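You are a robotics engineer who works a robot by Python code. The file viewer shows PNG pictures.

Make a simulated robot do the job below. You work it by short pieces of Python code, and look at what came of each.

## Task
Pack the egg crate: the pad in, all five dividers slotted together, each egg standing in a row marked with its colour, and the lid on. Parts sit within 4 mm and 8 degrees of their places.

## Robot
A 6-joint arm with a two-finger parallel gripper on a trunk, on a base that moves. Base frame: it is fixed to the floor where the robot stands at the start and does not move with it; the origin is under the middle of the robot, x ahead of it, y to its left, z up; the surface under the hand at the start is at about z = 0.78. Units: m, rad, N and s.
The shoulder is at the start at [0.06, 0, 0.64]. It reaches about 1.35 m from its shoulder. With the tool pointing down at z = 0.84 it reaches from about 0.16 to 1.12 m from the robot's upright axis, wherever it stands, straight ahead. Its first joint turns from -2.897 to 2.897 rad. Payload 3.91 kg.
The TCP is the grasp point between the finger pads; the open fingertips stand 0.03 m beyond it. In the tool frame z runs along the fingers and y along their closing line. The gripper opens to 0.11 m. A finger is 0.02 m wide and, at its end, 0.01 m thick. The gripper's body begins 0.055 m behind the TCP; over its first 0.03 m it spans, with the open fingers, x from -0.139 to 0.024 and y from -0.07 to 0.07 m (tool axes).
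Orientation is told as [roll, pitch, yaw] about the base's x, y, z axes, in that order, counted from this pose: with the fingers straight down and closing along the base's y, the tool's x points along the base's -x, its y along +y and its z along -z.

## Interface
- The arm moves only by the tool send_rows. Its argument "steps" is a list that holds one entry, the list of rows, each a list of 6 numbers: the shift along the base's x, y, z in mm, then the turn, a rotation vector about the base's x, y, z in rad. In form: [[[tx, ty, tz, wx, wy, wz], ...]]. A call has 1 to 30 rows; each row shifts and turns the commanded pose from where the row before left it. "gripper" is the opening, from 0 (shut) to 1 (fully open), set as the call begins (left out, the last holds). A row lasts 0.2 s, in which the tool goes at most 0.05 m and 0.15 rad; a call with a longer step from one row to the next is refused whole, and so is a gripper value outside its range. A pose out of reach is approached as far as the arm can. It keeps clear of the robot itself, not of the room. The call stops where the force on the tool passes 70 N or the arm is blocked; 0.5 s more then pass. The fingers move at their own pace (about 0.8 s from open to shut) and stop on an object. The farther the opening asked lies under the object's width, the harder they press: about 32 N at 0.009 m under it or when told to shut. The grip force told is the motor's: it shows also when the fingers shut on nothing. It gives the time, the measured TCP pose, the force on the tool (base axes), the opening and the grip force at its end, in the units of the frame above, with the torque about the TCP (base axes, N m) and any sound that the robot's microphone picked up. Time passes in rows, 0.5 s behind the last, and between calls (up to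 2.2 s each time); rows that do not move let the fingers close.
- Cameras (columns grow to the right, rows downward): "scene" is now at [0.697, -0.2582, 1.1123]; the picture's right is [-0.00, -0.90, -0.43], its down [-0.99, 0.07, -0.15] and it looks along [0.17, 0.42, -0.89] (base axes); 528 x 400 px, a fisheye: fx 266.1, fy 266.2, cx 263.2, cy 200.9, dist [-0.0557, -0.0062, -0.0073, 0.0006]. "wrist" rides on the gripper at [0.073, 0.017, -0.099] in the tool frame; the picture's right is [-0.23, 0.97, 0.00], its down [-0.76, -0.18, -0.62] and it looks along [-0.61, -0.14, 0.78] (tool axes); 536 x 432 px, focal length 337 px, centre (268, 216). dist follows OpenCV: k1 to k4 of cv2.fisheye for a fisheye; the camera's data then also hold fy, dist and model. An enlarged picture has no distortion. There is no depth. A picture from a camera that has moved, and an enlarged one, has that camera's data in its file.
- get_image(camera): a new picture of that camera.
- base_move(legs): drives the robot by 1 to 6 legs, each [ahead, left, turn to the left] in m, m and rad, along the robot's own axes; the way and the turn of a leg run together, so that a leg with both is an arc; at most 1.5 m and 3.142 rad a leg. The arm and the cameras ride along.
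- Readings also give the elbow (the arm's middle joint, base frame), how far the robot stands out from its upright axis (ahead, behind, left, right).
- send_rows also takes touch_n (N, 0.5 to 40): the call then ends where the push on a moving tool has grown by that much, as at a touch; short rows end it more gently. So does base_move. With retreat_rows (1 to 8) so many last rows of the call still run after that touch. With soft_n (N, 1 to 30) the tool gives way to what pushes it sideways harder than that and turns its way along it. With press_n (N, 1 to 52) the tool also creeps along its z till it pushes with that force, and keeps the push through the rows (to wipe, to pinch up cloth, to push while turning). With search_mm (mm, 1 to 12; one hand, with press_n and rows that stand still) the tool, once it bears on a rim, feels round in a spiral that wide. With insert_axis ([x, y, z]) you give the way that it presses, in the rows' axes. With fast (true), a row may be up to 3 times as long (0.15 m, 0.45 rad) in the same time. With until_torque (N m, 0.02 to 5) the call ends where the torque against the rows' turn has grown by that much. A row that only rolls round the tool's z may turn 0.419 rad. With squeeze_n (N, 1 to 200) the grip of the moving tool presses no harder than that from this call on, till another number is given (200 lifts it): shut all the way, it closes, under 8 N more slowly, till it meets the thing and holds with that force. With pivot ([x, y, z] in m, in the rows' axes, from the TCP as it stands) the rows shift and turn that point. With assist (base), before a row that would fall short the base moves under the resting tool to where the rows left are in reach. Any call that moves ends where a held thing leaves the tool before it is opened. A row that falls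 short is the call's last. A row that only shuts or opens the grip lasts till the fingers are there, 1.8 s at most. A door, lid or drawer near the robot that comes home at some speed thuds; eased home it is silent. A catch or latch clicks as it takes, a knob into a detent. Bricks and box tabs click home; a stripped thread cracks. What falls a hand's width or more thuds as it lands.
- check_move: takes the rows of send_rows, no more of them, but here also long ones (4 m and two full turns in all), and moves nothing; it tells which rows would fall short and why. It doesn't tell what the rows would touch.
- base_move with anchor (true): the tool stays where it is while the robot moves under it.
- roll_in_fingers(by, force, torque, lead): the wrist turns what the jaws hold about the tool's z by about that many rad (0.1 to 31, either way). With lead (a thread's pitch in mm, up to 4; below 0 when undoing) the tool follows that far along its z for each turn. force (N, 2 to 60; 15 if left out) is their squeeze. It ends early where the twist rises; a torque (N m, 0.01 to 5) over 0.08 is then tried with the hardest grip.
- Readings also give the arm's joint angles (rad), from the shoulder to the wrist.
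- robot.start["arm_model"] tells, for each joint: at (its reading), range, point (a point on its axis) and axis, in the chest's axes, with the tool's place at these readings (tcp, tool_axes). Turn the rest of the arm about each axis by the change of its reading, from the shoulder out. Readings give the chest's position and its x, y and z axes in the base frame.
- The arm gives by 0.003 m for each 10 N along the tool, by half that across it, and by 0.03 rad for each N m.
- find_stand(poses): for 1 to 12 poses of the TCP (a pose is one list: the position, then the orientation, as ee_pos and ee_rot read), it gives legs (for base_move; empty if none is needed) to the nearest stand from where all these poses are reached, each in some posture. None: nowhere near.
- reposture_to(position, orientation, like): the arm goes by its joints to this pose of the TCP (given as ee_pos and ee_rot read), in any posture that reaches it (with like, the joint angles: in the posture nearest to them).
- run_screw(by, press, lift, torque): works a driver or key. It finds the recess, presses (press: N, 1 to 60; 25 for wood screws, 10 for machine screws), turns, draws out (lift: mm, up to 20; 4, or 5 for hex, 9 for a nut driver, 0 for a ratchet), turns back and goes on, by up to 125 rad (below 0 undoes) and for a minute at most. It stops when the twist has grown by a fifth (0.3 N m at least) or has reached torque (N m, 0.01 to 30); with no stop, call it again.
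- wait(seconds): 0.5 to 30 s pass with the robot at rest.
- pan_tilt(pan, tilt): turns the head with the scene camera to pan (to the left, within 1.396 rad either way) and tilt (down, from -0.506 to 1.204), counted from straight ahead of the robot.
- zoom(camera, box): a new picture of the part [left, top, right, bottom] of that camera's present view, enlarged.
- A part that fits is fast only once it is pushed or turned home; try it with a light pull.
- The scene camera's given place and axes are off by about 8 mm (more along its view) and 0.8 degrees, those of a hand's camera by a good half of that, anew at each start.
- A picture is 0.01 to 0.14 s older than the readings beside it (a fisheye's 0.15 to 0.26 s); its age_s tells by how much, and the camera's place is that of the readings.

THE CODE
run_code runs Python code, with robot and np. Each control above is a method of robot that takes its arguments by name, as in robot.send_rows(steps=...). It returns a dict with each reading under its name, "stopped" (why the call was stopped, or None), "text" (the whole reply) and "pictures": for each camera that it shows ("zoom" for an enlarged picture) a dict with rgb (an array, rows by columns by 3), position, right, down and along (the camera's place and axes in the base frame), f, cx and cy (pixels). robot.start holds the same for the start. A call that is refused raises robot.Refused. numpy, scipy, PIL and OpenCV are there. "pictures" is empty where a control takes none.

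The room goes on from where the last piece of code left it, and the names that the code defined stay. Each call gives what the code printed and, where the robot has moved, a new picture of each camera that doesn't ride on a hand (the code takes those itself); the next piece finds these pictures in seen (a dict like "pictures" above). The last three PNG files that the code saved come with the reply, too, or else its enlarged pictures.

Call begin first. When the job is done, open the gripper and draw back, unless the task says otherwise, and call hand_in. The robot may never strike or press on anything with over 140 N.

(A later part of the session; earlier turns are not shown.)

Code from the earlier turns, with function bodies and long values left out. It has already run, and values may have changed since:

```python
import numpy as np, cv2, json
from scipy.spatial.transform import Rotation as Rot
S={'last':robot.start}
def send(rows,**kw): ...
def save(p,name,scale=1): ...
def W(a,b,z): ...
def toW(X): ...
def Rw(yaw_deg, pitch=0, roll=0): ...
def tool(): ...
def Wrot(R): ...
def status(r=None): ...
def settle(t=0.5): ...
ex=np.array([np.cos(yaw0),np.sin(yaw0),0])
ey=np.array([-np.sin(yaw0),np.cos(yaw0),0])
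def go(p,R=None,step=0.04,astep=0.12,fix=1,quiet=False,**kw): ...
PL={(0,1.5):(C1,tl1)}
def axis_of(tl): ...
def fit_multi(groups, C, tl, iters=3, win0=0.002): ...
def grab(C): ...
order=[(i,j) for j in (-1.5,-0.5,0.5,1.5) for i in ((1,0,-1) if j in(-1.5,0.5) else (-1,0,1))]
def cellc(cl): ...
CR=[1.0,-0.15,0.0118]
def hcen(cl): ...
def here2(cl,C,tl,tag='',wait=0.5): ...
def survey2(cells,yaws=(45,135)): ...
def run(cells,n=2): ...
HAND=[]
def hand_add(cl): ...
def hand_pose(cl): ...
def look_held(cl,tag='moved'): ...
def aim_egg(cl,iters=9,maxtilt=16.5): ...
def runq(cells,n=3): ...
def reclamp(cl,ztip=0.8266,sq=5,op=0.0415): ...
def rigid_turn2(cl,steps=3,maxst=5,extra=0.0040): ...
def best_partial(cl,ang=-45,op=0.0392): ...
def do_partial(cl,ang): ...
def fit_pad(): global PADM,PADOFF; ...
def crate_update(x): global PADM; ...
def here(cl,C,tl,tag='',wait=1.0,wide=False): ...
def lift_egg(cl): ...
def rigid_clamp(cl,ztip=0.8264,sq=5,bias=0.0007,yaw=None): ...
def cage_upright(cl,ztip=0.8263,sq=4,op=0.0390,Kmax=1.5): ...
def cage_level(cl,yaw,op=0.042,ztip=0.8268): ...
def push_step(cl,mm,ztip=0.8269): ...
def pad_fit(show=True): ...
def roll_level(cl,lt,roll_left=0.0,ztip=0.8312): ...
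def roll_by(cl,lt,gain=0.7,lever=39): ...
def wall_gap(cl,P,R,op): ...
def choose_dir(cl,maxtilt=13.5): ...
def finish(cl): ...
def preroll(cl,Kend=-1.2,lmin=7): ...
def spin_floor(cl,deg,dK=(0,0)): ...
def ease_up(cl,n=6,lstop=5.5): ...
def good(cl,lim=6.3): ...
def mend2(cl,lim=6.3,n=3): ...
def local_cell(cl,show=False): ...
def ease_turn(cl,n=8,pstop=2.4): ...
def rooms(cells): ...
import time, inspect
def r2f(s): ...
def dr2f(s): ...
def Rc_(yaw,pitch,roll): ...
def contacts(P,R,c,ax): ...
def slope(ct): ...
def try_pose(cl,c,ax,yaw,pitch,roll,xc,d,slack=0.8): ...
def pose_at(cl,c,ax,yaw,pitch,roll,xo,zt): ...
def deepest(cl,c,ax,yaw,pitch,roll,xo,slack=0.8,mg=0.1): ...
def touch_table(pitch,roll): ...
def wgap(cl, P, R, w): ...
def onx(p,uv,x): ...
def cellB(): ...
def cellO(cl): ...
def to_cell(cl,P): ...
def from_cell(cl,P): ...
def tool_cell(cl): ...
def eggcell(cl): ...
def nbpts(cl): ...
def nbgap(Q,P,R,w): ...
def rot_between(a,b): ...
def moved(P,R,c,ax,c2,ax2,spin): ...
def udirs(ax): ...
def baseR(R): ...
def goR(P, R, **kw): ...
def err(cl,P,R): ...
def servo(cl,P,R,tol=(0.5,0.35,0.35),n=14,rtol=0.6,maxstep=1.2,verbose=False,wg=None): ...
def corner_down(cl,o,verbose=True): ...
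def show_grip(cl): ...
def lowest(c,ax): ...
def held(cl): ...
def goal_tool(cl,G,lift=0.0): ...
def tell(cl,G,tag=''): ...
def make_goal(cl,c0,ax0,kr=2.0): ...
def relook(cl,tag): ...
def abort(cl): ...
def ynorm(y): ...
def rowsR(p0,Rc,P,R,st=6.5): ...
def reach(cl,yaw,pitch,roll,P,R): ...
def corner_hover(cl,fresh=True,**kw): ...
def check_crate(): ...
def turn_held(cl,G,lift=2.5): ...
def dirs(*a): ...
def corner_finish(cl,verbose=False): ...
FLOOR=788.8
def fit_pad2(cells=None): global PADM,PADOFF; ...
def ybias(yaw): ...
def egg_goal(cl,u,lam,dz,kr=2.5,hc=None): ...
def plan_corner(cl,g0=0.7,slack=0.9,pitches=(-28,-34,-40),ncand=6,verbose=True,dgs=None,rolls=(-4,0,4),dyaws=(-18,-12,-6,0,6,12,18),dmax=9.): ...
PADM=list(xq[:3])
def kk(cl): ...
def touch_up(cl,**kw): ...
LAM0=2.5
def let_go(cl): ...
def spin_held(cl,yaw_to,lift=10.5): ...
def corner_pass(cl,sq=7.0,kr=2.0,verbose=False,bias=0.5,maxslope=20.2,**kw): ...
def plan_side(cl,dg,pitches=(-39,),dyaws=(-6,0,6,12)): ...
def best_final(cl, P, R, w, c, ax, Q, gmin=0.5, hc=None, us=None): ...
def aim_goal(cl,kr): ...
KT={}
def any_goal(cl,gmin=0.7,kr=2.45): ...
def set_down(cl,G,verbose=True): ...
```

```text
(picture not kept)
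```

```python
t0=time.time(); check_crate()
go(W(0,0,0.90),Rw(0),fix=0,quiet=True,gripper=0.8)
GV=survey2(order); print(time.time()-t0)
```

```text
crate [ 2.5927  0.0497 -0.0182] size 0.06 n 42 res 0.11
   crate moved [0.04 0.12] 0.07 deg
(-1, -1.5) lean [-4.2  2.2] = 4.8 | in crate [-1.8  1.8] = 2.5 | K [-2.3  0.8] 2.42 fit 0.07
(-1, -0.5) lean [-4.1  5.4] = 6.8 | in crate [-1.3  3.7] = 3.9 | K [-1.9  2.3] 3.01 fit 0.06
(-1, 0.5) lean [-5.9  2.7] = 6.5 | in crate [-2.1  3. ] = 3.6 | K [-2.6  1.9] 3.24 fit 0.07
(-1, 1.5) lean [-4.9  5.7] = 7.5 | in crate [-0.6  4.3] = 4.4 | K [-1.4  2.9] 3.23 fit 0.07
(0, -1.5) lean [-5.3  6.8] = 8.7 | in crate [-0.9  3.3] = 3.5 | K [-1.3  1.9] 2.3 fit 0.06
(0, -0.5) lean [-3.9  5.2] = 6.5 | in crate [-1.3  3.9] = 4.1 | K [-1.9  2.7] 3.31 fit 0.07
(0, 0.5) lean [-6.   5.5] = 8.1 | in crate [-1.7  2.6] = 3.1 | K [-2.2  1.4] 2.58 fit 0.06
(0, 1.5) lean [-7.2  2.7] = 7.7 | in crate [-1.7  2.3] = 2.9 | K [-2.2  1.4] 2.58 fit 0.06
(1, -1.5) lean [1.6 5.6] = 5.8 | in crate [0.2 3.7] = 3.7 | K [-1.   2.5] 2.72 fit 0.07
(1, -0.5) lean [-6.3  2.1] = 6.6 | in crate [-2.1  2. ] = 2.9 | K [-2.4  1.3] 2.75 fit 0.08
(1, 0.5) lean [-4.7  3.8] = 6.0 | in crate [-2.   2.4] = 3.1 | K [-2.6  1.4] 3.01 fit 0.07
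(1, 1.5) lean [-4.2  4.1] = 5.9 | in crate [-1.5  3.4] = 3.7 | K [-2.3  2.4] 3.39 fit 0.07
255.06892228126526
at 5428 s; pictures: scene, o.png
```

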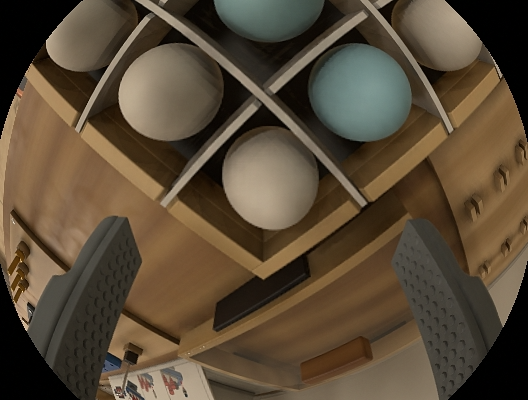

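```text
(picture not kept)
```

```python
t0=time.time()
P=W(0.002,0.0,0.885); goR(P,Rw(135)); settle(3)
def look2(cells):
    out=[]
    for c_ in cells:
        C_,tl_,e=fit_multi([grab(PL[c_][0])],*PL[c_],iters=3); a_=axis_of(tl_); out.append(np.r_[toW(C_)[:2]*1000,np.degrees([a_@ex,a_@ey])])
    print(S['r']['t'],np.round(np.concatenate(out),2))
for k in range(3):
    look2([(0,0.5),(0,-0.5)])
    if k<2: settle(30); settle(30)
print(time.time()-t0)
```

```text
5432.3 [  0.65  30.16  -6.08   5.39   1.94 -24.7   -3.9    5.02]
5492.3 [  0.67  30.18  -6.09   5.38   1.94 -24.71  -3.9    5.01]
5552.3 [  0.66  30.17  -6.04   5.35   1.95 -24.7   -3.91   5.04]
93.59916305541992
at 5552 s; pictures: scene, 17414_zoom.png, 17417_zoom.png, 17420_zoom.png
```

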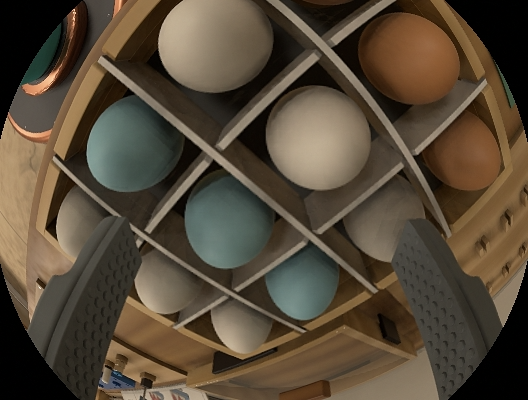

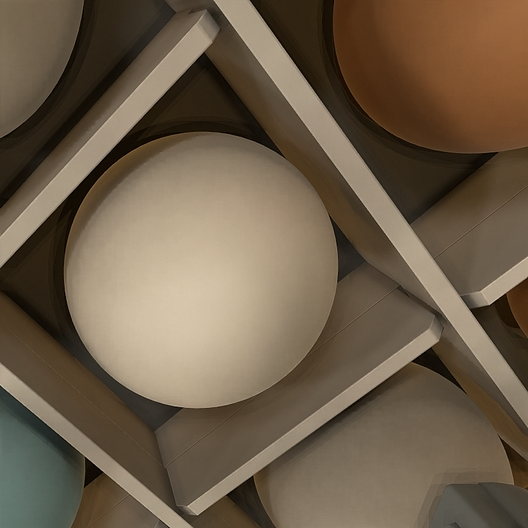

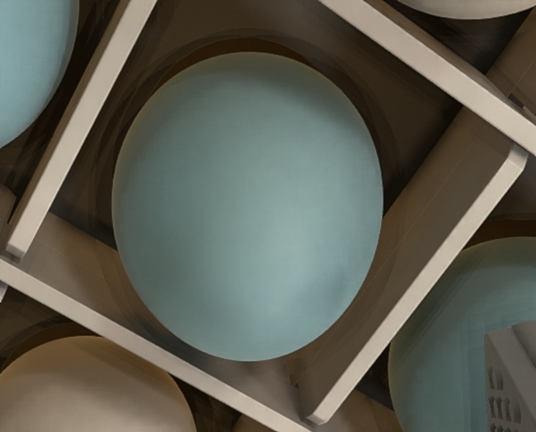

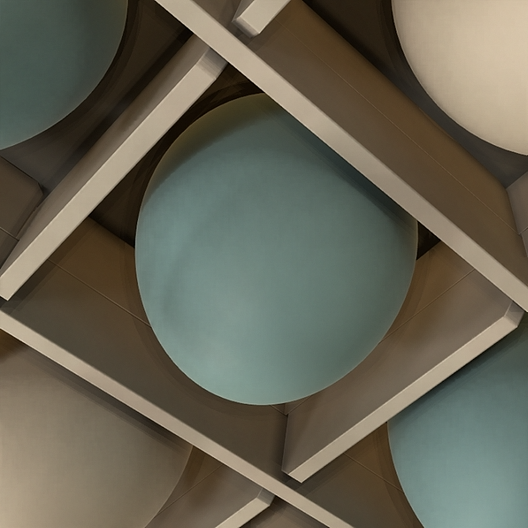

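```python
DK={(0,-1.5):((0.2,-0.25),132),(0,0.5):((0.28,-0.2),145),(0,1.5):((0.3,-0.12),152),(-1,1.5):((-0.1,-1.1),158)}
_corner_hover=corner_hover
def corner_hover(cl,**kw):
    o=_corner_hover(cl,**kw); c,ax=eggcell(cl); S['Krest']=(c-2.5*ax)[:2]; return o
def aim_goal(cl,kr,gmin=0.7):
    if cl not in DK: return any_goal(cl,kr=kr)
    c,ax,P,R=held(cl); u=dirs(DK[cl][1])[0]; hc=S['Krest']+DK[cl][0]-2.0*u; w=S['r']['grip_width']*1000; Q=nbpts(cl); Q=Q[Q[:,2]>822]
    for cost,lam,dz in sorted((lam+2.5*dz,lam,dz) for lam in (LAM0,3.5,5) for dz in (0.35,0.7,1.1)):
        best=None
        for spin in range(-15,16,3):
            c2,a2=egg_goal(cl,u,lam,0,kr=2.0,hc=hc); c2[2]+=FLOOR+dz-lowest(c2,a2); P2,R2=moved(P,R,c,ax,c2,a2,spin); g=wgap(cl,P2,R2,w+2.8+3.3); sc=min(g,1.2)-0.02*abs(spin)
            if g>=gmin and (best is None or sc>best[0]) and nbgap(Q,P2,R2,w+6)>1.5: best=(sc,g,dict(lam=lam,dz=dz,u=u,spin=spin,hc=hc,kr=2.0,floor=FLOOR))
        if best: S['G']=best[2]; print('   goal',{k:np.round(v,2).tolist() for k,v in best[2].items()},'gap',round(best[1],1)); return
    any_goal(cl,kr=kr)
goR(W(0,0,0.905),Rw(90)); goR(W(0,0,0.905),Rw(0))
KW=dict(slack=0.9,g0=1.0,rolls=(-3,0,3),dmax=5.1); GMIN=1.3
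for cl in DK: plan_side(cl,135,(-34,-39),(-6,0,6))
for cl in [(-1,1.5),(0,-1.5)]:
    ok=touch_up(cl,bias=0)
    if not ok: break
```

```text
(0, -1.5) slope 15.9 yaw 309 pitch -34 roll 0 xc -3.0 d 3.5 w 39.8 gap 1.0 nb 7.4 | final lean 2.5 dz 0.3 dir 147 spin 5 gap 1.6
(0, 0.5) slope 15.7 yaw 315 pitch -34 roll 0 xc -3.0 d 3.5 w 39.8 gap 1.2 nb 6.8 | final lean 2.5 dz 0.3 dir 147 spin 0 gap 1.4
(0, 1.5) slope 15.1 yaw 321 pitch -39 roll 3 xc -3.0 d 4.0 w 40.0 gap 1.0 nb 5.6 | final lean 2.5 dz 0.3 dir 147 spin -7 gap 1.8
(-1, 1.5) slope 14.6 yaw 309 pitch -39 roll 0 xc -5.0 d 4.5 w 40.2 gap 1.1 nb 7.3 | final lean 2.5 dz 0.3 dir 147 spin 5 gap 1.9
   last K [-1.4   2.91]
===== (-1, 1.5)
   before (-1, 1.5) off [1.3 2.8] pole [3.  0.8] z 812.2 lean [-4.2  5. ] = 6.5 fit 0.1 score 9.3
(-1, 1.5) slope 15.6 yaw 309 pitch -39 roll 3 xc -4.0 d 4.5 w 40.3 gap 1.4 nb 7.8 | final lean 2.5 dz 0.3 dir 135 spin 4 gap 1.8
   hover err [-1.5  1.4  1.7] [-0.4 -0.   0.3]
   K [-1.    2.92] shift [-0. -0. -0.] gap 1.4
   err [ 0.2 -0.4 -0.3]
W [-63.9  95.3 851.4] ypr [-49.78 -39.16   2.95] F [-0.1 -0.2  1. ] T [-0.03 -0.    0.01] w 0.0367 ff 7.5 stop None 
W [-64.1  94.  853.1] ypr [-49.77 -39.14   2.92] F [-0.4  1.  -0.3] T [-0.02  0.02  0.01] w 0.0368 ff 7.7 stop None 
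   lifted (-1, 1.5) off [0.6 1.5] pole [ 1.8 -1.4] z 814.8 lean [-2.8  7. ] = 7.5 fit 0.06 score 5.1 in tool [15.  -0.8 38.1] w 0.0369
   model width 40.5 read 36.9 slope 16.5 s [ 8.  11.5] gap 2.9
   goal {'lam': 2.5, 'dz': 0.35, 'u': [-0.93, 0.37], 'spin': 0, 'hc': [2.36, 1.89], 'kr': 2.0, 'floor': 788.8} gap 1.1
   path gap 2.8 nb 8.1 rows 5
   turned (-1, 1.5) off [2.2 3.5] pole [3.4 3.6] z 814.8 lean [-2.9 -0.4] = 2.9 fit 0.07 score 6.2 in tool [15.  -0.  38.1] w 0.0369
      dev 1.3 deg 0.8 mm fit 0.08
   touch lean [-2.5  1. ] K [-2.32  1.08] over floor 0.15 gap(open) 0.9 w 36.9 Fz 0.7
   down(34) lean [-2.4  1. ] K [-1.95  0.85] over floor 0.16 gap(open) 1.1 w 36.9 Fz -0.8
W [-63.   89.7 852.3] ypr [-51.52 -34.46   6.5 ] F [-0.6  0.3 -0.6] T [-0.03 -0.04  0.  ] w 0.0407 ff 0.1 stop None 
   free (-1, 1.5) off [1.4 3. ] pole [3.2 1.4] z 812.2 lean [-4.3  3.9] = 5.9 fit 0.1 score 9.0
True K now [-0.92  3.18] 297
   last K [-1.28  1.91]
===== (0, -1.5)
   before (0, -1.5) off [3.4 2.8] pole [5.8 0.2] z 812.2 lean [-5.7  6.5] = 8.7 fit 0.06 score 9.6
(0, -1.5) slope 16.4 yaw 309 pitch -34 roll 0 xc -3.0 d 3.0 w 39.6 gap 1.3 nb 7.8 | final lean 2.5 dz 0.3 dir 147 spin 5 gap 1.4
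   hover err [ 0.5 -0.9 -0.1] [-0.1  0.   0.1]
   K [-1.63  1.97] shift [ 0.  0. -0.] gap 1.24
   err [-0.32  0.1   0.21]
W [ -2.8 -74.2 853.4] ypr [-50.11 -34.41   0.21] F [ 0.2 -1.1  0.2] T [ 0.01 -0.04 -0.03] w 0.0368 ff 7.5 stop None 
W [ -2.2 -75.4 855.8] ypr [-50.09 -34.31   0.18] F [ 0.3 -0.6 -0.6] T [-0.01  0.03  0.01] w 0.0368 ff 7.5 stop None 
   lifted (0, -1.5) off [3.2 1.9] pole [ 5.9 -1.1] z 814.6 lean [-6.4  7.3] = 9.8 fit 0.03 score 7.7 in tool [16.1 -0.2 38.7] w 0.0368
   model width 39.7 read 36.8 slope 16.1 s [10.7 10.7] gap 2.5
   goal {'lam': 2.5, 'dz': 0.35, 'u': [-0.67, 0.74], 'spin': 9, 'hc': [1.11, 0.91], 'kr': 2.0, 'floor': 788.8} gap 0.8
   path gap 2.4 nb 7.5 rows 9
   turned (0, -1.5) off [4.4 2.9] pole [5.  2.3] z 814.8 lean [-1.4  1.6] = 2.1 fit 0.05 score 8.1 in tool [16.1 -0.3 38.7] w 0.0368
      dev 0.1 deg 0.1 mm fit 0.05
   down(26) lean [-1.4  1.6] K [-1.57  1.5 ] over floor 0.52 gap(open) 1.1 w 36.8 Fz -0.9
W [  1.8 -80.  854.5] ypr [-40.53 -26.72  -0.39] F [ 0.4 -0.  -1.1] T [ 0.02  0.03 -0.02] w 0.0409 ff 0.1 stop None 
   free (0, -1.5) off [3.8 3.2] pole [5.2 0.8] z 812.2 lean [-3.4  5.8] = 6.8 fit 0.06 score 9.7
True K now [-1.45  2.35] 261
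at 5670 s; pictures: scene, o.png
```

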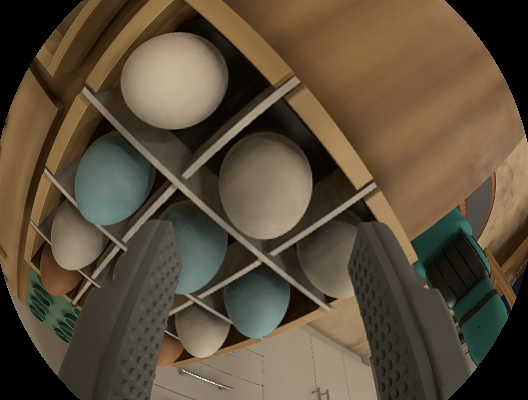

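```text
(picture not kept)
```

```python
t0=time.time(); old={c_:kk(c_) for c_ in PL}; check_crate()
go(W(0,0,0.90),Rw(0),fix=0,quiet=True,gripper=0.8)
GV=survey2(order); print({c_:np.round(kk(c_)-old[c_],1).tolist() for c_ in sorted(PL)}); print(time.time()-t0)
```

```text
crate [ 2.4949 -0.0459 -0.0185] size 0.05 n 42 res 0.11
   crate moved [-0.06  0.02] 0.05 deg
(-1, -1.5) lean [-5.3  1.8] = 5.6 | in crate [-2.   1.7] = 2.6 | K [-2.3  0.7] 2.45 fit 0.07
(-1, -0.5) lean [-4.9  6.5] = 8.2 | in crate [-1.6  4.1] = 4.4 | K [-2.1  2.6] 3.34 fit 0.06
(-1, 0.5) lean [-5.8  4.4] = 7.3 | in crate [-2.   3.7] = 4.2 | K [-2.6  2.4] 3.53 fit 0.07
(-1, 1.5) lean [-5.2  5. ] = 7.2 | in crate [-0.   4.8] = 4.8 | K [-0.8  3.5] 3.55 fit 0.07
(0, -1.5) lean [-3.6  6.5] = 7.5 | in crate [-0.8  3.9] = 4.0 | K [-1.3  2.5] 2.82 fit 0.06
(0, -0.5) lean [-4.7  5.5] = 7.2 | in crate [-1.7  4.1] = 4.4 | K [-2.2  2.8] 3.57 fit 0.06
(0, 0.5) lean [-6.2  6.2] = 8.8 | in crate [-1.4  3. ] = 3.3 | K [-1.9  1.7] 2.51 fit 0.06
(0, 1.5) lean [-7.4  4.1] = 8.5 | in crate [-2.   2.8] = 3.4 | K [-2.4  1.7] 2.96 fit 0.06
(1, -1.5) lean [13.1 -3.2] = 13.6 | in crate [ 4.8 -0.4] = 4.8 | K [ 2.2 -0.4] 2.21 fit 0.07
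(1, -0.5) lean [-6.9  2.9] = 7.5 | in crate [-2.4  2.2] = 3.2 | K [-2.6  1.4] 2.99 fit 0.08
(1, 0.5) lean [-4.9  4.4] = 6.6 | in crate [-2.2  2.5] = 3.4 | K [-2.9  1.5] 3.27 fit 0.08
(1, 1.5) lean [-4.3  4.6] = 6.3 | in crate [-1.4  3.6] = 3.9 | K [-2.2  2.6] 3.41 fit 0.07
{(-1, -1.5): [-0.0, -0.1], (-1, -0.5): [-0.2, 0.3], (-1, 0.5): [0.0, 0.5], (-1, 1.5): [-0.0, 0.2], (0, -1.5): [-0.1, 0.0], (0, -0.5): [-0.3, 0.1], (0, 0.5): [0.3, 0.3], (0, 1.5): [-0.3, 0.3], (1, -1.5): [3.2, -2.9], (1, -0.5): [-0.2, 0.1], (1, 0.5): [-0.3, 0.1], (1, 1.5): [0.1, 0.1]}
374.43784260749817
at 5741 s; pictures: scene, o.png
```

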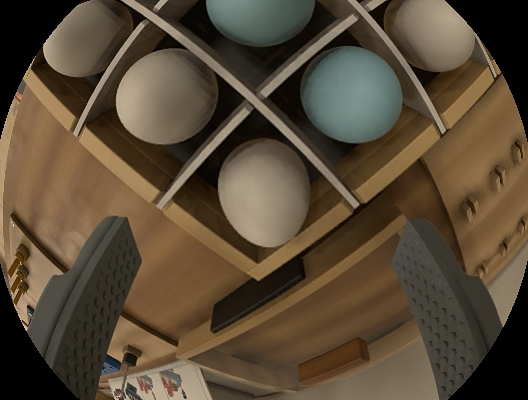

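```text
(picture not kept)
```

```python
PADM=[PADM[0]-0.37,PADM[1]+0.65,PADM[2]]; PADOFF=np.array(PADM)-np.array(CR); print(PADOFF)
def set_floor(cl,G,verbose=False):
    # line up 0.8 mm over the floor, then straight down till the foot is on it
    def errs(lift):
        P2,R2=goal_tool(cl,G,lift); c,ax,P,R=held(cl); loc=(c-2.5*ax-P)@R
        e=(P2+R2@loc)-(P+R@loc); rv=Rot.from_matrix(R2@R.T).as_rotvec(); return e,rv,np.degrees(np.hypot(*rv[:2])),R@loc
    for i in range(12):
        e,rv,an,arm=errs(1.0)
        if np.hypot(*e[:2])<0.7 and abs(e[2])<0.6 and an<0.35: break
        g=0.7 if i<2 else 0.5; d=e*g; d=d*min(1,1.0/np.linalg.norm(d)); rv=rv*g*(an>0.3); d=d-np.cross(rv,arm)
        send([list(cellB().T@d)+list(cellB().T@rv),[0]*6,[0]*6],touch_n=2)
    f0=settle(0.6)['mean force'][2] if np.ndim(settle(0.5).get('mean force')) else S['r']['contact_force'][2]
    for i in range(10):
        r=send([[0,0,-0.35,0,0,0],[0]*6,[0]*6,[0]*6]); c,ax,P,R=held(cl); df=r['contact_force'][2]-f0; lo=lowest(c,ax)
        if verbose: print('     low %.2f dF %.1f'%(lo,df))
        if (df>0.9 and lo<789.4) or lo<788.55: break
    tell(cl,G,'down')
def upright_pass(cl,lean=(0,0),dk=(0,0),ybi=-0.2,**kw):
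    k=dict(KW); k.update(kw); S['cl']=cl; print('=====',cl); t0=time.time()
    o=corner_hover(cl,**k); cr,axr=eggcell(cl); hc=hcen(cl)-cellc(cl)+ybias(o['yaw'])
    if o['sl']>19.8: print('   too steep'); abort(cl); return False
    K=(cr-2.5*axr)[:2]-hc; Kn=K/max(np.hypot(*K),1.5); y_=o['R'][:,1]; o['P']=o['P']+y_*(ybi-0.3*(Kn@y_[:2]))
    r=go(from_cell(cl,o['P']+[0,0,o['d']+3.5]),baseR(o['R']),step=0.003,touch_n=2,fix=0,quiet=True)
    if r['stopped'] or servo(cl,o['P']+[0,0,o['d']+1.5],o['R'],maxstep=2) is False: abort(cl); return False
    if not corner_down(cl,o,False):
        e,rv,et,p,Rt=err(cl,o['P'],o['R']); print('   touched with',np.round(et,2),'left')
        if et[2]<-1.0: abort(cl); return False
    send([[0]*6]*7,gripper=0,squeeze_n=7.5); w0=S['r']['grip_width']; F=S['r']['contact_force']
    HAND.clear(); hand_add(cl)
    send([list(cellB().T@np.r_[-0.45*Kn,1.0])+[0,0,0]]*2+[[0]*6]*2); print('   clamp F',np.round([np.dot(F,ex),np.dot(F,ey),F[2]],1),'w',w0,S['r']['grip_width'])
    if S['r']['grip_width']<w0-0.0009: print('   slips'); abort(cl); return False
    c,ax,P,R=held(cl); send([[0,0,float(np.clip(791.2-lowest(c,ax),0.3,1.5)),0,0,0]]+[[0]*6]*2)
    PL[cl]=here2(cl,*hand_pose(cl),'lifted',0.5); HAND.clear(); hand_add(cl); show_grip(cl)
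    if lowest(*eggcell(cl))<789.2: print('   not lifted'); return False
    return upright_finish(cl,lean,dk)
def upright_goal(cl,lean,dk):
    c,ax,P,R=held(cl); hc=hcen(cl)-cellc(cl)+ybias(Wrot(baseR(R))[0])+dk; w=S['r']['grip_width']*1000; Q=nbpts(cl); Q=Q[Q[:,2]>822]
    lam=max(np.hypot(*lean),1e-3); u=np.array(lean)/lam if lam>0.01 else np.array([1.,0]); best=None
    for spin in range(-15,16,3):
        c2,a2=egg_goal(cl,u,lam,0,kr=0,hc=hc); c2[2]+=FLOOR-0.2-lowest(c2,a2); P2,R2=moved(P,R,c,ax,c2,a2,spin); g=wgap(cl,P2,R2,w+2.8+3.3); sc=min(g,1.5)-0.02*abs(spin)
        if (best is None or sc>best[0]) and nbgap(Q,P2,R2,w+6)>1.5: best=(sc,g,dict(lam=lam,dz=0,u=u,spin=spin,hc=hc,kr=0.0,floor=FLOOR))
    print('   upright goal: spin',best[2]['spin'],'gap',round(best[1],1)); S['G']=best[2]; return best[1]
def upright_finish(cl,lean,dk):
    if upright_goal(cl,lean,dk)<0.6: return False
    G=S['G']
    if not turn_held(cl,G,lift=2.2): return False
    HAND[:]=HAND[-1:]; dev,dc,e=relook(cl,'turned')
    if dev>1.0: relook(cl,'again')
    set_floor(cl,G,True); let_go(cl); return True
def best_final(cl,P,R,w,c,ax,Q,gmin=0.5,hc=None,us=None):
    hc=hcen(cl)-cellc(cl); best=None; u=np.array([1.,0]); c2,a2=egg_goal(cl,u,0.01,0.2,kr=0,hc=hc); R1=moved(P,R,c,ax,c2,a2,0)[1]
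    y0=np.degrees(np.arctan2(R1[1,1],R1[0,1])); s0=(45-y0+45)%90-45
    for spin in s0+np.array([0,-6,6,-12,12]):
        P2,R2=moved(P,R,c,ax,c2,a2,spin); g=wgap(cl,P2,R2,w+3.0)
        if g>=gmin and (best is None or g>best[0]): best=(g,u,spin)
    return None if best is None else (0,0,0,best[1],best[2],best[0])
goR(W(0,0,0.905),Rw(90)); cl=(1,-1.5); plan_side(cl,-45)
print(upright_pass(cl)); print(np.round(kk(cl)-ybias(135),2))
```

```text
[0.8313 1.2284 0.0024]
(1, -1.5) slope 18.7 yaw 147 pitch -39 roll 3 xc -7.0 d 2.5 w 38.8 gap 1.0 nb 12.5 | final lean 0.0 dz 0.0 dir 0 spin -13 gap 1.7
===== (1, -1.5)
   before (1, -1.5) off [7.8 0.7] pole [2.4 1.9] z 812.0 lean [12.9 -3. ] = 13.4 fit 0.07 score 8.8
(1, -1.5) slope 18.7 yaw 147 pitch -39 roll 3 xc -7.0 d 2.5 w 38.8 gap 1.1 nb 12.6 | final lean 0.0 dz 0.0 dir 0 spin -13 gap 1.7
   hover err [ 2.4  1.  -0.8] [-0.1  0.1  0.1]
   clamp F [ 0.4  0.5 -0.1] w 0.0355 0.0355
   lifted (1, -1.5) off [7.1 1. ] pole [1.8 2.2] z 814.3 lean [12.7 -2.9] = 13.1 fit 0.04 score 6.8 in tool [14.4  0.5 41.8] w 0.0355
   model width 38.6 read 35.5 slope 19.4 s [13.3 12.3] gap 2.6
   upright goal: spin -6 gap 1.5
   path gap 2.6 nb 10.9 rows 10
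   turned (1, -1.5) off [4.5 1.7] pole [4.6 1.8] z 814.7 lean [-0.2 -0.2] = 0.3 fit 0.05 score 7.3 in tool [14.5  0.5 41.8] w 0.0355
      dev 0.3 deg 0.2 mm fit 0.04
     low 789.32 dF -0.1
     low 788.61 dF 2.1
   down lean [-0.2 -0.1] K [ 0.11 -0.84] over floor -0.19 gap(open) 1.9 w 35.5 Fz 1.5
W [ 65.1 -86.7 856. ] ypr [144.75 -26.61  -1.77] F [ 0.1 -0.1  0.1] T [0.   0.04 0.02] w 0.0406 ff 0.2 stop None 
   free (1, -1.5) off [ 6.6 -0.8] pole [4.1 1.1] z 812.1 lean [ 6.  -4.7] = 7.6 fit 0.07 score 9.1
True
[ 1.8  -2.52]
at 5775 s; pictures: scene, o.png
```

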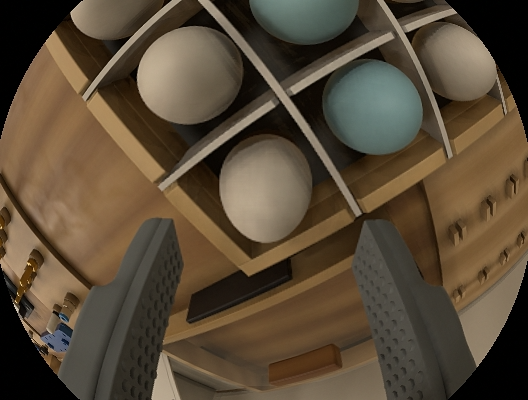

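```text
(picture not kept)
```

```python
def soft_go(cl,look=True):
    c,ax,P,R=held(cl); w=S['r']['grip_width']*1000; g=wgap(cl,P,R,w+2.8+3.3); assert g>0.15,g
    PL[cl]=hand_pose(cl)
    for sq in (4,2,1):
        send([[0]*6]*3,gripper=0,squeeze_n=sq); print('     sq',sq,'w',S['r']['grip_width'],'ff',S['r']['finger_force'],'Fz',round(S['r']['contact_force'][2],1))
    if look: PL[cl]=here2(cl,*PL[cl],'eased',0.5)
    w1=S['r']['grip_width']*1000; op=max(w1+3.15,w+3.3+np.clip(2*(g-0.8),0,1.4)); assert wgap(cl,P,R,op+2.8)>0.0
    send([[0]*6]*5,gripper=op/110); status()
    if look: PL[cl]=here2(cl,*PL[cl],'open',0.5)
    r=send([[0,0,1.5,0,0,0]]*3+[[0,0,4,0,0,0]]*7,touch_n=2.5); assert not r['stopped']
    C,tl=PL[cl]; C=C.copy(); C[2]=0.812
    P=C.copy(); P[2]=0.89; tp,Rt=tool(); goR(P,Rw(ynorm(Wrot(Rt)[0])),gripper=0.5)
    PL[cl]=here(cl,C,tl,'free',wait=1.0,wide=True); save(np.zeros((8,8,3),np.uint8),'o.png')
def upright_finish(cl,lean,dk):
    if upright_goal(cl,lean,dk)<0.6: return False
    G=S['G']
    if not turn_held(cl,G,lift=2.2): return False
    HAND[:]=HAND[-1:]; dev,dc,e=relook(cl,'turned')
    if dev>1.0: relook(cl,'again')
    set_floor(cl,G,True); soft_go(cl); return True
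plan_side(cl,-45,(-30,))
print(upright_pass(cl,lean=(-0.5,0.5))); print(np.round(kk(cl)-ybias(135),2))
```

```text
(1, -1.5) slope 18.2 yaw 135 pitch -30 roll 0 xc -5.0 d 2.0 w 38.8 gap 2.5 nb 14.8 | final lean 0.0 dz 0.0 dir 0 spin 0 gap 1.4
===== (1, -1.5)
   before (1, -1.5) off [ 6.6 -0.7] pole [4.1 1.2] z 812.1 lean [ 6.2 -4.8] = 7.9 fit 0.06 score 9.3
(1, -1.5) slope 18.3 yaw 135 pitch -30 roll 0 xc -5.0 d 2.0 w 38.8 gap 2.5 nb 14.8 | final lean 0.0 dz 0.0 dir 0 spin 0 gap 1.4
   hover err [ 0.7 -0.5 -0.4] [-0.2 -0.1 -0.1]
   clamp F [-0.9  0.6  0.3] w 0.035 0.035
   lifted (1, -1.5) off [ 6.6 -0.2] pole [3.6 2.3] z 814.4 lean [ 7.3 -6.1] = 9.5 fit 0.07 score 6.9 in tool [14.   0.5 41.6] w 0.035
   model width 38.8 read 35.0 slope 18.1 s [12.8 12.4] gap 3.4
   upright goal: spin -3 gap 1.2
   path gap 3.2 nb 8.7 rows 8
   turned (1, -1.5) off [4.8 2.5] pole [5.2 2.3] z 815.0 lean [-1.1  0.6] = 1.2 fit 0.08 score 8.5 in tool [14.2  0.5 41.6] w 0.035
      dev 0.3 deg 0.1 mm fit 0.09
     low 789.73 dF -0.4
     low 789.02 dF -0.1
     low 789.03 dF 0.9
   down lean [-0.4  0.2] K [0.23 0.54] over floor 0.23 gap(open) 1.5 w 35.0 Fz 0.3
     sq 4 w 0.0352 ff 3.8 Fz -0.6
     sq 2 w 0.0352 ff 4.1 Fz -0.2
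     sq 1 w 0.0354 ff 3.3 Fz 0.3
   eased (1, -1.5) off [4.4 1.7] pole [4.6 1.6] z 813.0 lean [-0.3  0.2] = 0.3 fit 0.08 score 7.8 in tool [14.2  0.5 41.6] w 0.0354
W [ 61.1 -82.5 856.8] ypr [133.53 -19.99  -0.43] F [ 0.3 -0.3  0.1] T [-0.01 -0.01 -0.01] w 0.0396 ff 0.0 stop None 
   open (1, -1.5) off [2.8 1.1] pole [4.4 0.7] z 814.9 lean [-4.   0.9] = 4.1 fit 0.24 score 6.1 in tool [13.   2.3 39.8] w 0.0396
   refit (1, -1.5) off [1.6 3.6] pole [5.  1.5] z 812.0 lean [-8.3  5.2] = 9.8 fit 0.07 score 8.6
   free (1, -1.5) off [1.5 3.5] pole [5.  1.3] z 812.0 lean [-8.3  5.4] = 9.9 fit 0.07 score 9.1
True
[-2.62  1.36]
at 5810 s; pictures: scene, o.png
```

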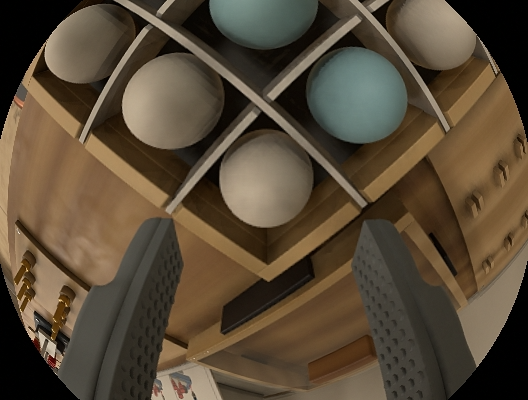

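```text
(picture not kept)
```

```python
YAW={135:-44,-45:136,-135:46}
def final_pass(cl,ydir,rt=None,lam=3.0,ybi=-0.2,**kw):
    k=dict(KW); k.update(kw); S['cl']=cl; print('=====',cl,'to',ydir); t0=time.time()
    o=corner_hover(cl,**k); cr,axr=eggcell(cl); hc=hcen(cl)-cellc(cl)+ybias(o['yaw'])
    if o['sl']>19.3: print('   too steep'); abort(cl); return False
    K=(cr-2.5*axr)[:2]-hc; Kn=K/max(np.hypot(*K),1.5); y_=o['R'][:,1]; o['P']=o['P']+y_*(ybi-0.3*(Kn@y_[:2]))
    if rt is None: rt=2.15+0.4*(np.clip(np.hypot(*K),2.0,3.1)-2.6)
    print('   rest K',np.round(K,2),'rt',round(rt,2))
    r=go(from_cell(cl,o['P']+[0,0,o['d']+3.5]),baseR(o['R']),step=0.003,touch_n=2,fix=0,quiet=True)
    if r['stopped'] or servo(cl,o['P']+[0,0,o['d']+1.5],o['R'],maxstep=2) is False: abort(cl); return False
    if not corner_down(cl,o,False):
        e,rv,et,p,Rt=err(cl,o['P'],o['R']); print('   touched with',np.round(et,2),'left')
        if et[2]<-1.0: abort(cl); return False
    send([[0]*6]*7,gripper=0,squeeze_n=7.5); w0=S['r']['grip_width']; F=S['r']['contact_force']
    HAND.clear(); hand_add(cl)
    send([list(cellB().T@np.r_[-0.45*Kn,1.0])+[0,0,0]]*2+[[0]*6]*2); print('   clamp F',np.round([np.dot(F,ex),np.dot(F,ey),F[2]],1),'w',w0,S['r']['grip_width'])
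    if S['r']['grip_width']<w0-0.0009: print('   slips'); abort(cl); return False
    c,ax,P,R=held(cl); send([[0,0,float(np.clip(791.2-lowest(c,ax),0.3,1.5)),0,0,0]]+[[0]*6]*2)
    PL[cl]=here2(cl,*hand_pose(cl),'lifted',0.5); HAND.clear(); hand_add(cl); show_grip(cl)
    if lowest(*eggcell(cl))<789.2: print('   not lifted'); return False
    if abs(ynorm(o['yaw'])-YAW[ydir])>30:
        if not spin_held(cl,YAW[ydir]): return False
        HAND[:]=HAND[-1:]
    ok=final_finish(cl,ydir,rt,lam); print(ok,'K now',np.round(kk(cl)-ybias(Wrot(tool()[1])[0]),2),round(time.time()-t0)); return ok
def final_finish(cl,ydir,rt,lam0):
    c,ax,P,R=held(cl); hc=hcen(cl)-cellc(cl)+ybias(Wrot(baseR(R))[0]); w=S['r']['grip_width']*1000; Q=nbpts(cl); Q=Q[Q[:,2]>822]; u=dirs(ydir)[0]; best=None
    for cost,lam,dz in sorted((lam+3*dz,lam,dz) for lam in (lam0,lam0+1,lam0+2.5) for dz in (0.05,0.5,1.0)):
        for spin in range(-15,16,3):
            c2,a2=egg_goal(cl,u,lam,0,kr=rt,hc=hc); c2[2]+=FLOOR+dz-lowest(c2,a2); P2,R2=moved(P,R,c,ax,c2,a2,spin); g=wgap(cl,P2,R2,w+2.8+3.3); sc=min(g,1.3)-0.02*abs(spin)
            if g>=0.7 and (best is None or sc>best[0]) and nbgap(Q,P2,R2,w+6)>1.5: best=(sc,g,dict(lam=lam,dz=dz,u=u,spin=spin,hc=hc,kr=rt,floor=FLOOR))
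        if best: break
    if best is None: print('   no release pose'); return False
    G=S['G']=best[2]; print('   goal lean',G['lam'],'dz',G['dz'],'spin',G['spin'],'gap',round(best[1],1))
    if not turn_held(cl,G,lift=2.0): return False
    dev,dc,e=relook(cl,'turned')
    if dev>1.5 or dc>0.9:
        relook(cl,'again')
        if not turn_held(cl,G,lift=2.0): return False
    set_down(cl,G,False); let_go(cl); return True
def best_final(cl,P,R,w,c,ax,Q,gmin=0.5,hc=None,us=None):
    ydir=GROUP[cl]; hc=hcen(cl)-cellc(cl); best=None; u=dirs(ydir)[0]; c2,a2=egg_goal(cl,u,3.0,0.5,kr=2.15,hc=hc); R1=moved(P,R,c,ax,c2,a2,0)[1]
    s0=YAW[ydir]+89-np.degrees(np.arctan2(R1[1,1],R1[0,1]))
    for spin in s0+np.array([0,-6,6,-12,12]):
        P2,R2=moved(P,R,c,ax,c2,a2,spin); g=wgap(cl,P2,R2,w+3.0)
        if g>=gmin and (best is None or g>best[0]): best=(g,u,(spin+180)%360-180)
    return None if best is None else (0,3,0,best[1],best[2],best[0])
GROUP={(1,-1.5):-45,(0,0.5):-45,(0,1.5):-45,(-1,-0.5):-45,(-1,1.5):-135,(0,-0.5):-135,(-1,0.5):-135,(0,-1.5):-135}
goR(W(0,0,0.905),Rw(90)); goR(W(0,0,0.905),Rw(0)); GMIN=1.4
for cl in GROUP: plan_side(cl,135,(-34,-39),(-6,0,6))
for cl in [(1,-1.5),(0,0.5)]:
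    if not final_pass(cl,GROUP[cl]): break
```

```text
(1, -1.5) slope 17.7 yaw 315 pitch -34 roll 3 xc -4.0 d 2.5 w 39.2 gap 1.1 nb 14.5 | final lean 3.0 dz 0.0 dir -45 spin 172 gap 1.8
(0, 0.5) slope 16.8 yaw 309 pitch -34 roll 0 xc -3.0 d 3.0 w 39.5 gap 1.1 nb 5.5 | final lean 3.0 dz 0.0 dir -45 spin -174 gap 1.6
(0, 1.5) slope 15.8 yaw 315 pitch -39 roll 3 xc -2.0 d 4.0 w 40.0 gap 1.3 nb 6.2 | final lean 3.0 dz 0.0 dir -45 spin 178 gap 1.5
(-1, -0.5) slope 16.6 yaw 309 pitch -39 roll 0 xc -4.0 d 3.0 w 39.5 gap 1.5 nb 7.4 | final lean 3.0 dz 0.0 dir -45 spin -173 gap 1.6
(-1, 1.5) slope 15.9 yaw 309 pitch -39 roll 0 xc -4.0 d 3.5 w 39.8 gap 1.1 nb 6.3 | final lean 3.0 dz 0.0 dir -135 spin 95 gap 2.2
(0, -0.5) slope 17.0 yaw 309 pitch -34 roll 0 xc -4.0 d 2.5 w 39.2 gap 1.2 nb 6.1 | final lean 3.0 dz 0.0 dir -135 spin 95 gap 1.8
(-1, 0.5) slope 16.4 yaw 309 pitch -39 roll 0 xc -4.0 d 3.5 w 39.8 gap 1.3 nb 7.8 | final lean 3.0 dz 0.0 dir -135 spin 101 gap 1.5
(0, -1.5) slope 17.2 yaw 309 pitch -39 roll 0 xc -3.0 d 3.0 w 39.5 gap 1.4 nb 4.9 | final lean 3.0 dz 0.0 dir -135 spin 95 gap 1.6
===== (1, -1.5) to -45
   before (1, -1.5) off [2.1 3.8] pole [5.2 1.9] z 812.2 lean [-7.4  4.5] = 8.7 fit 0.06 score 9.7
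(1, -1.5) slope 16.6 yaw 315 pitch -34 roll 3 xc -4.0 d 3.0 w 39.6 gap 1.1 nb 14.2 | final lean 3.0 dz 0.0 dir -45 spin 172 gap 1.5
   hover err [ 0.1 -0.2  0. ] [-0.   0.2 -0.1]
   rest K [-2.52  1.39] rt 2.26
   clamp F [0.  1.  0.8] w 0.0359 0.0359
   lifted (1, -1.5) off [3.1 3.5] pole [6.8 1.6] z 813.9 lean [-8.8  4.8] = 10.0 fit 0.09 score 7.4 in tool [16.1 -0.  39.3] w 0.0359
   model width 39.5 read 35.9 slope 16.6 s [11.3 11.3] gap 3.1
   path gap 3.9 nb 18.3 rows 7
   raised (1, -1.5) off [3.3 1. ] pole [3.7 0.2] z 824.6 lean [-1.1  2. ] = 2.3 fit 0.1 score 8.6 in tool [16.1 -0.  39.3] w 0.0359
      dev 0.8 deg 0.1 mm fit 0.09
   spin 179 gap 9.6 nb 11.5 every row is in reach
W [ 62.5 -86.4 866.7] ypr [135.84 -26.48   0.14] F [ 0.1  0.3 -0.4] T [-0.04  0.01 -0.03] w 0.0358 ff 5.1 stop None 
   spun (1, -1.5) off [3.8 0.4] pole [3.  1.3] z 823.9 lean [ 1.9 -2.2] = 2.9 fit 0.09 score 8.2 in tool [15.7 -0.2 40.1] w 0.0358
      dev 0.5 deg 0.8 mm fit 0.09
   goal lean 3.0 dz 0.05 spin 0 gap 1.6
   path gap 3.2 nb 12.1 rows 2
   turned (1, -1.5) off [ 5.8 -0.2] pole [4.7 0.5] z 813.5 lean [ 2.7 -1.6] = 3.1 fit 0.07 score 7.4 in tool [15.5 -0.1 39.9] w 0.0358
      dev 0.5 deg 0.1 mm fit 0.07
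   down(27) lean [ 2.4 -1.8] K [ 1.36 -1.34] over floor 0.30 gap(open) 1.5 w 35.8 Fz -1.7
W [ 65.4 -85.4 855.3] ypr [135.51 -26.57   0.77] F [-1.5  0.3  0.1] T [ 0.02 -0.02  0.01] w 0.0408 ff 0.1 stop None 
   free (1, -1.5) off [7.7 0.2] pole [4.4 1.6] z 812.0 lean [ 8.1 -3.5] = 8.9 fit 0.07 score 9.3
True K now [ 2.84 -1.57] 349
===== (0, 0.5) to -45
   before (0, 0.5) off [1.3 2.6] pole [3.4 0.4] z 812.2 lean [-5.2  5.5] = 7.6 fit 0.11 score 9.6
(0, 0.5) slope 16.4 yaw 309 pitch -34 roll 0 xc -3.0 d 3.0 w 39.6 gap 1.2 nb 5.3 | final lean 3.0 dz 0.0 dir -45 spin -174 gap 1.4
   hover err [-0.8 -0.1 -0.5] [0.  0.2 0.1]
   rest K [-1.56  1.14] rt 1.91
   clamp F [ 0.5  0.  -0.1] w 0.0363 0.0361
   lifted (0, 0.5) off [1. 3.] pole [2.9 0.3] z 814.6 lean [-4.6  6.5] = 8.0 fit 0.07 score 7.7 in tool [16.  -0.2 39.3] w 0.0358
   model width 39.5 read 35.8 slope 16.7 s [11.1 11.5] gap 3.0
   path gap 3.9 nb 7.2 rows 5
   raised (0, 0.5) off [ 2.3 -0.5] pole [ 3.  -1.3] z 823.7 lean [-1.8  1.9] = 2.6 fit 0.06 score 8.6 in tool [16.1 -0.2 39.5] w 0.0358
      dev 0.5 deg 0.3 mm fit 0.06
   spin 186 gap 8.7 nb 6.3 every row is in reach
W [  5.3  24.4 866.2] ypr [135.68 -27.83   0.72] F [-0.   0.9 -1.2] T [-0.    0.01 -0.01] w 0.0358 ff 7.1 stop None 
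   spun (0, 0.5) off [ 1.7 -0.3] pole [0.8 0.6] z 823.1 lean [ 2.3 -2. ] = 3.1 fit 0.06 score 8.3 in tool [15.7 -0.4 40.3] w 0.0358
      dev 0.7 deg 1.0 mm fit 0.06
   goal lean 3.0 dz 0.05 spin 0 gap 1.8
   path gap 3.5 nb 13.0 rows 2
   turned (0, 0.5) off [ 4.5 -0.3] pole [3.6 0.5] z 815.3 lean [ 2.2 -1.8] = 2.9 fit 0.05 score 7.7 in tool [15.5 -0.4 40.1] w 0.0358
      dev 0.2 deg 0.3 mm fit 0.05
   down(16) lean [ 2.2 -1.9] K [ 1.03 -1.16] over floor -0.04 gap(open) 1.6 w 35.7 Fz -1.7
W [  7.5  24.6 855. ] ypr [135.87 -27.86   0.23] F [ 0.5 -0.2 -0.3] T [ 0.   -0.01 -0.03] w 0.0406 ff 0.2 stop None 
   free (0, 0.5) off [ 4.3 -0.9] pole [2.7 0.5] z 812.1 lean [ 3.8 -3.2] = 5.0 fit 0.06 score 9.2
True K now [ 1.46 -1.7 ] 307
at 5946 s; pictures: scene, o.png
```

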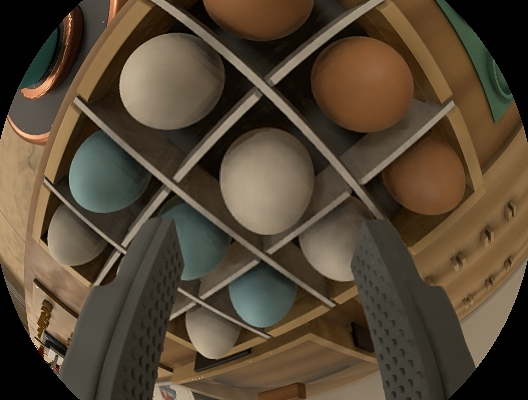

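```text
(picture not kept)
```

```python
def final_pass(cl,ydir,rt=None,lam=3.0,ybi=-0.2,**kw):
    k=dict(KW); k.update(kw); S['cl']=cl; print('=====',cl,'to',ydir); t0=time.time()
    o=corner_hover(cl,**k); cr,axr=eggcell(cl); hc=hcen(cl)-cellc(cl)+ybias(o['yaw'])
    if o['sl']>19.3: print('   too steep'); abort(cl); return False
    K=(cr-2.5*axr)[:2]-hc; Kn=K/max(np.hypot(*K),1.5); y_=o['R'][:,1]; o['P']=o['P']+y_*(ybi-0.3*(Kn@y_[:2]))
    turn=90*np.round((YAW[ydir]-ynorm(o['yaw']))/90); ka=(np.degrees(np.arctan2(K[1],K[0]))+turn-ydir+180)%360-180; ua=ydir+np.clip(ka*(1 if turn==0 else 0.6),-16,16)
    if rt is None: rt=np.clip(np.hypot(*K),2.0,3.2)-(0.25 if turn==0 else 0.3)
    print('   rest K',np.round(K,2),'rt',round(rt,2),'dir',round(ua))
    r=go(from_cell(cl,o['P']+[0,0,o['d']+3.5]),baseR(o['R']),step=0.003,touch_n=2,fix=0,quiet=True)
    if r['stopped'] or servo(cl,o['P']+[0,0,o['d']+1.5],o['R'],maxstep=2) is False: abort(cl); return False
    if not corner_down(cl,o,False):
        e,rv,et,p,Rt=err(cl,o['P'],o['R']); print('   touched with',np.round(et,2),'left')
        if et[2]<-1.0: abort(cl); return False
    send([[0]*6]*7,gripper=0,squeeze_n=7.5); w0=S['r']['grip_width']; F=S['r']['contact_force']
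    HAND.clear(); hand_add(cl)
    send([list(cellB().T@np.r_[-0.45*Kn,1.0])+[0,0,0]]*2+[[0]*6]*2); print('   clamp F',np.round([np.dot(F,ex),np.dot(F,ey),F[2]],1),'w',w0,S['r']['grip_width'])
    if S['r']['grip_width']<w0-0.0009: print('   slips'); abort(cl); return False
    c,ax,P,R=held(cl); send([[0,0,float(np.clip(791.2-lowest(c,ax),0.3,1.5)),0,0,0]]+[[0]*6]*2)
    PL[cl]=here2(cl,*hand_pose(cl),'lifted',0.5); HAND.clear(); hand_add(cl); show_grip(cl)
    if lowest(*eggcell(cl))<789.2: print('   not lifted'); return False
    if turn:
        if not spin_held(cl,YAW[ydir]): return False
        HAND[:]=HAND[-1:]
    ok=final_finish(cl,ua,rt,lam); print(ok,'K now',np.round(kk(cl)-ybias(Wrot(tool()[1])[0]),2),round(time.time()-t0)); return ok
for cl in [(0,1.5),(-1,-0.5)]:
    if not final_pass(cl,GROUP[cl]): break
```

```text
===== (0, 1.5) to -45
   before (0, 1.5) off [-0.3  2.9] pole [3.2 0.8] z 812.2 lean [-8.4  5.2] = 9.9 fit 0.12 score 9.7
   refit (0, 1.5) off [-0.3  2.9] pole [3.2 0.8] z 812.6 lean [-8.4  5.1] = 9.9 fit 0.12 score 9.7
(0, 1.5) slope 16.1 yaw 315 pitch -39 roll 3 xc -3.0 d 3.5 w 39.8 gap 1.4 nb 10.5 | final lean 3.0 dz 0.0 dir -45 spin 178 gap 1.5
   hover err [-0.3 -0.6  0.1] [-0.2  0.5  0.2]
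   rest K [-2.01  1.46] rt 2.19 dir -40
   clamp F [ 0.3  0.5 -1. ] w 0.0361 0.0361
   lifted (0, 1.5) off [0.1 2.9] pole [3.9 0.9] z 814.5 lean [-9.3  5. ] = 10.6 fit 0.05 score 6.1 in tool [18.   0.3 37.5] w 0.0361
   model width 39.4 read 36.1 slope 17.9 s [10.8 10.6] gap 3.4
   path gap 3.9 nb 9.2 rows 7
   raised (0, 1.5) off [0.  0.1] pole [ 0.6 -0.7] z 823.9 lean [-1.4  2. ] = 2.4 fit 0.04 score 8.1 in tool [18.1  0.1 37.6] w 0.0361
      dev 0.6 deg 0.4 mm fit 0.04
   spin 178 gap 8.6 nb 9.6 every row is in reach
W [  4.1  80.4 865.4] ypr [135.68 -31.14  -0.09] F [-0.3  0.3 -0.7] T [ 0.01 -0.02  0.02] w 0.0361 ff 7.0 stop None 
   spun (0, 1.5) off [ 0.8 -0.5] pole [0.1 0.4] z 823.4 lean [ 1.8 -2.2] = 2.8 fit 0.06 score 7.8 in tool [17.7 -0.  38.2] w 0.0361
      dev 0.4 deg 0.8 mm fit 0.06
   goal lean 3.0 dz 0.05 spin 0 gap 1.5
   path gap 3.2 nb 11.8 rows 2
   turned (0, 1.5) off [3.4 0. ] pole [2.6 0.8] z 814.7 lean [ 2.  -1.8] = 2.7 fit 0.06 score 6.9 in tool [17.6  0.  38.1] w 0.0361
      dev 0.2 deg 0.3 mm fit 0.07
   touch lean [ 2.1 -1.9] K [ 1.55 -1.73] over floor 0.35 gap(open) 1.9 w 36.1 Fz 0.8
   down(7) lean [ 2.1 -1.9] K [ 1.55 -1.73] over floor 0.35 gap(open) 1.9 w 36.1 Fz 0.8
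W [  7.2  79.7 854.4] ypr [135.23 -31.29   0.65] F [0.2 0.5 0.3] T [-0.03  0.04 -0.02] w 0.0408 ff 0.1 stop None 
   free (0, 1.5) off [-1.8  0.8] pole [ 3.7 -1. ] z 812.0 lean [-13.2   4.4] = 14.1 fit 0.07 score 8.0
True K now [-2.89 -0.34] 259
===== (-1, -0.5) to -45
   before (-1, -0.5) off [1.9 2.5] pole [ 3.8 -0.2] z 812.2 lean [-4.6  6.7] = 8.1 fit 0.1 score 9.7
(-1, -0.5) slope 17.3 yaw 309 pitch -39 roll 0 xc -4.0 d 2.5 w 39.3 gap 1.7 nb 7.7 | final lean 3.0 dz 0.0 dir -45 spin -173 gap 1.7
   hover err [ 1.  -0.7  0.1] [0.2 0.  0.1]
   rest K [-1.93  1.96] rt 2.45 dir -45
   clamp F [ 1.7 -0.  -0.1] w 0.036 0.036
   lifted (-1, -0.5) off [2.  1.6] pole [ 3.9 -1.4] z 815.6 lean [-4.6  7.3] = 8.6 fit 0.05 score 7.5 in tool [17.3 -0.7 38.8] w 0.036
   model width 39.3 read 36.0 slope 17.6 s [11.3 11.9] gap 3.6
   path gap 4.0 nb 8.9 rows 6
   raised (-1, -0.5) off [ 2.5 -1.3] pole [ 3.8 -1.8] z 823.0 lean [-3.   1.3] = 3.3 fit 0.05 score 8.0 in tool [17.4 -0.2 38.9] w 0.036
      dev 1.3 deg 0.5 mm fit 0.06
   spin 187 gap 7.9 nb 8.5 every row is in reach
W [-47.7 -33.9 864.9] ypr [136.41 -32.6    1.55] F [-0.1  0.3 -0.9] T [0.02 0.05 0.01] w 0.0354 ff 4.4 stop None 
   spun (-1, -0.5) off [ 2.8 -1.6] pole [ 2.1 -0.6] z 821.7 lean [ 1.7 -2.5] = 3.0 fit 0.05 score 8.3 in tool [17.5 -0.4 40.1] w 0.0354
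      dev 1.7 deg 1.3 mm fit 0.05
   goal lean 3.0 dz 0.05 spin 0 gap 2.0
   path gap 3.7 nb 12.4 rows 2
   turned (-1, -0.5) off [ 5.4 -1.5] pole [ 4.6 -0.6] z 813.9 lean [ 1.9 -2.2] = 2.9 fit 0.05 score 7.7 in tool [17.4 -0.4 40.1] w 0.0354
      dev 0.2 deg 0.1 mm fit 0.05
   touch lean [ 2.  -2.2] K [ 1.27 -2.05] over floor -0.17 gap(open) 2.1 w 34.7 Fz -0.5
   down(18) lean [ 2.  -2.2] K [ 1.53 -2.15] over floor -0.07 gap(open) 2.2 w 34.7 Fz -1.1
W [-45.4 -34.2 855.6] ypr [135.94 -32.76   2.35] F [-0.1 -0.6  0.3] T [ 0.01 -0.02 -0.02] w 0.04 ff 0.1 stop None 
   free (-1, -0.5) off [2.  2.8] pole [ 5.  -2.6] z 812.0 lean [-7.2 13. ] = 15.1 fit 0.06 score 9.5
True K now [-1.22  2.23] 286
at 6066 s; pictures: scene, o.png
```

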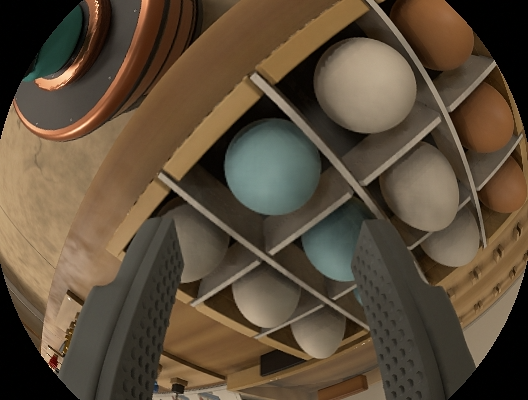

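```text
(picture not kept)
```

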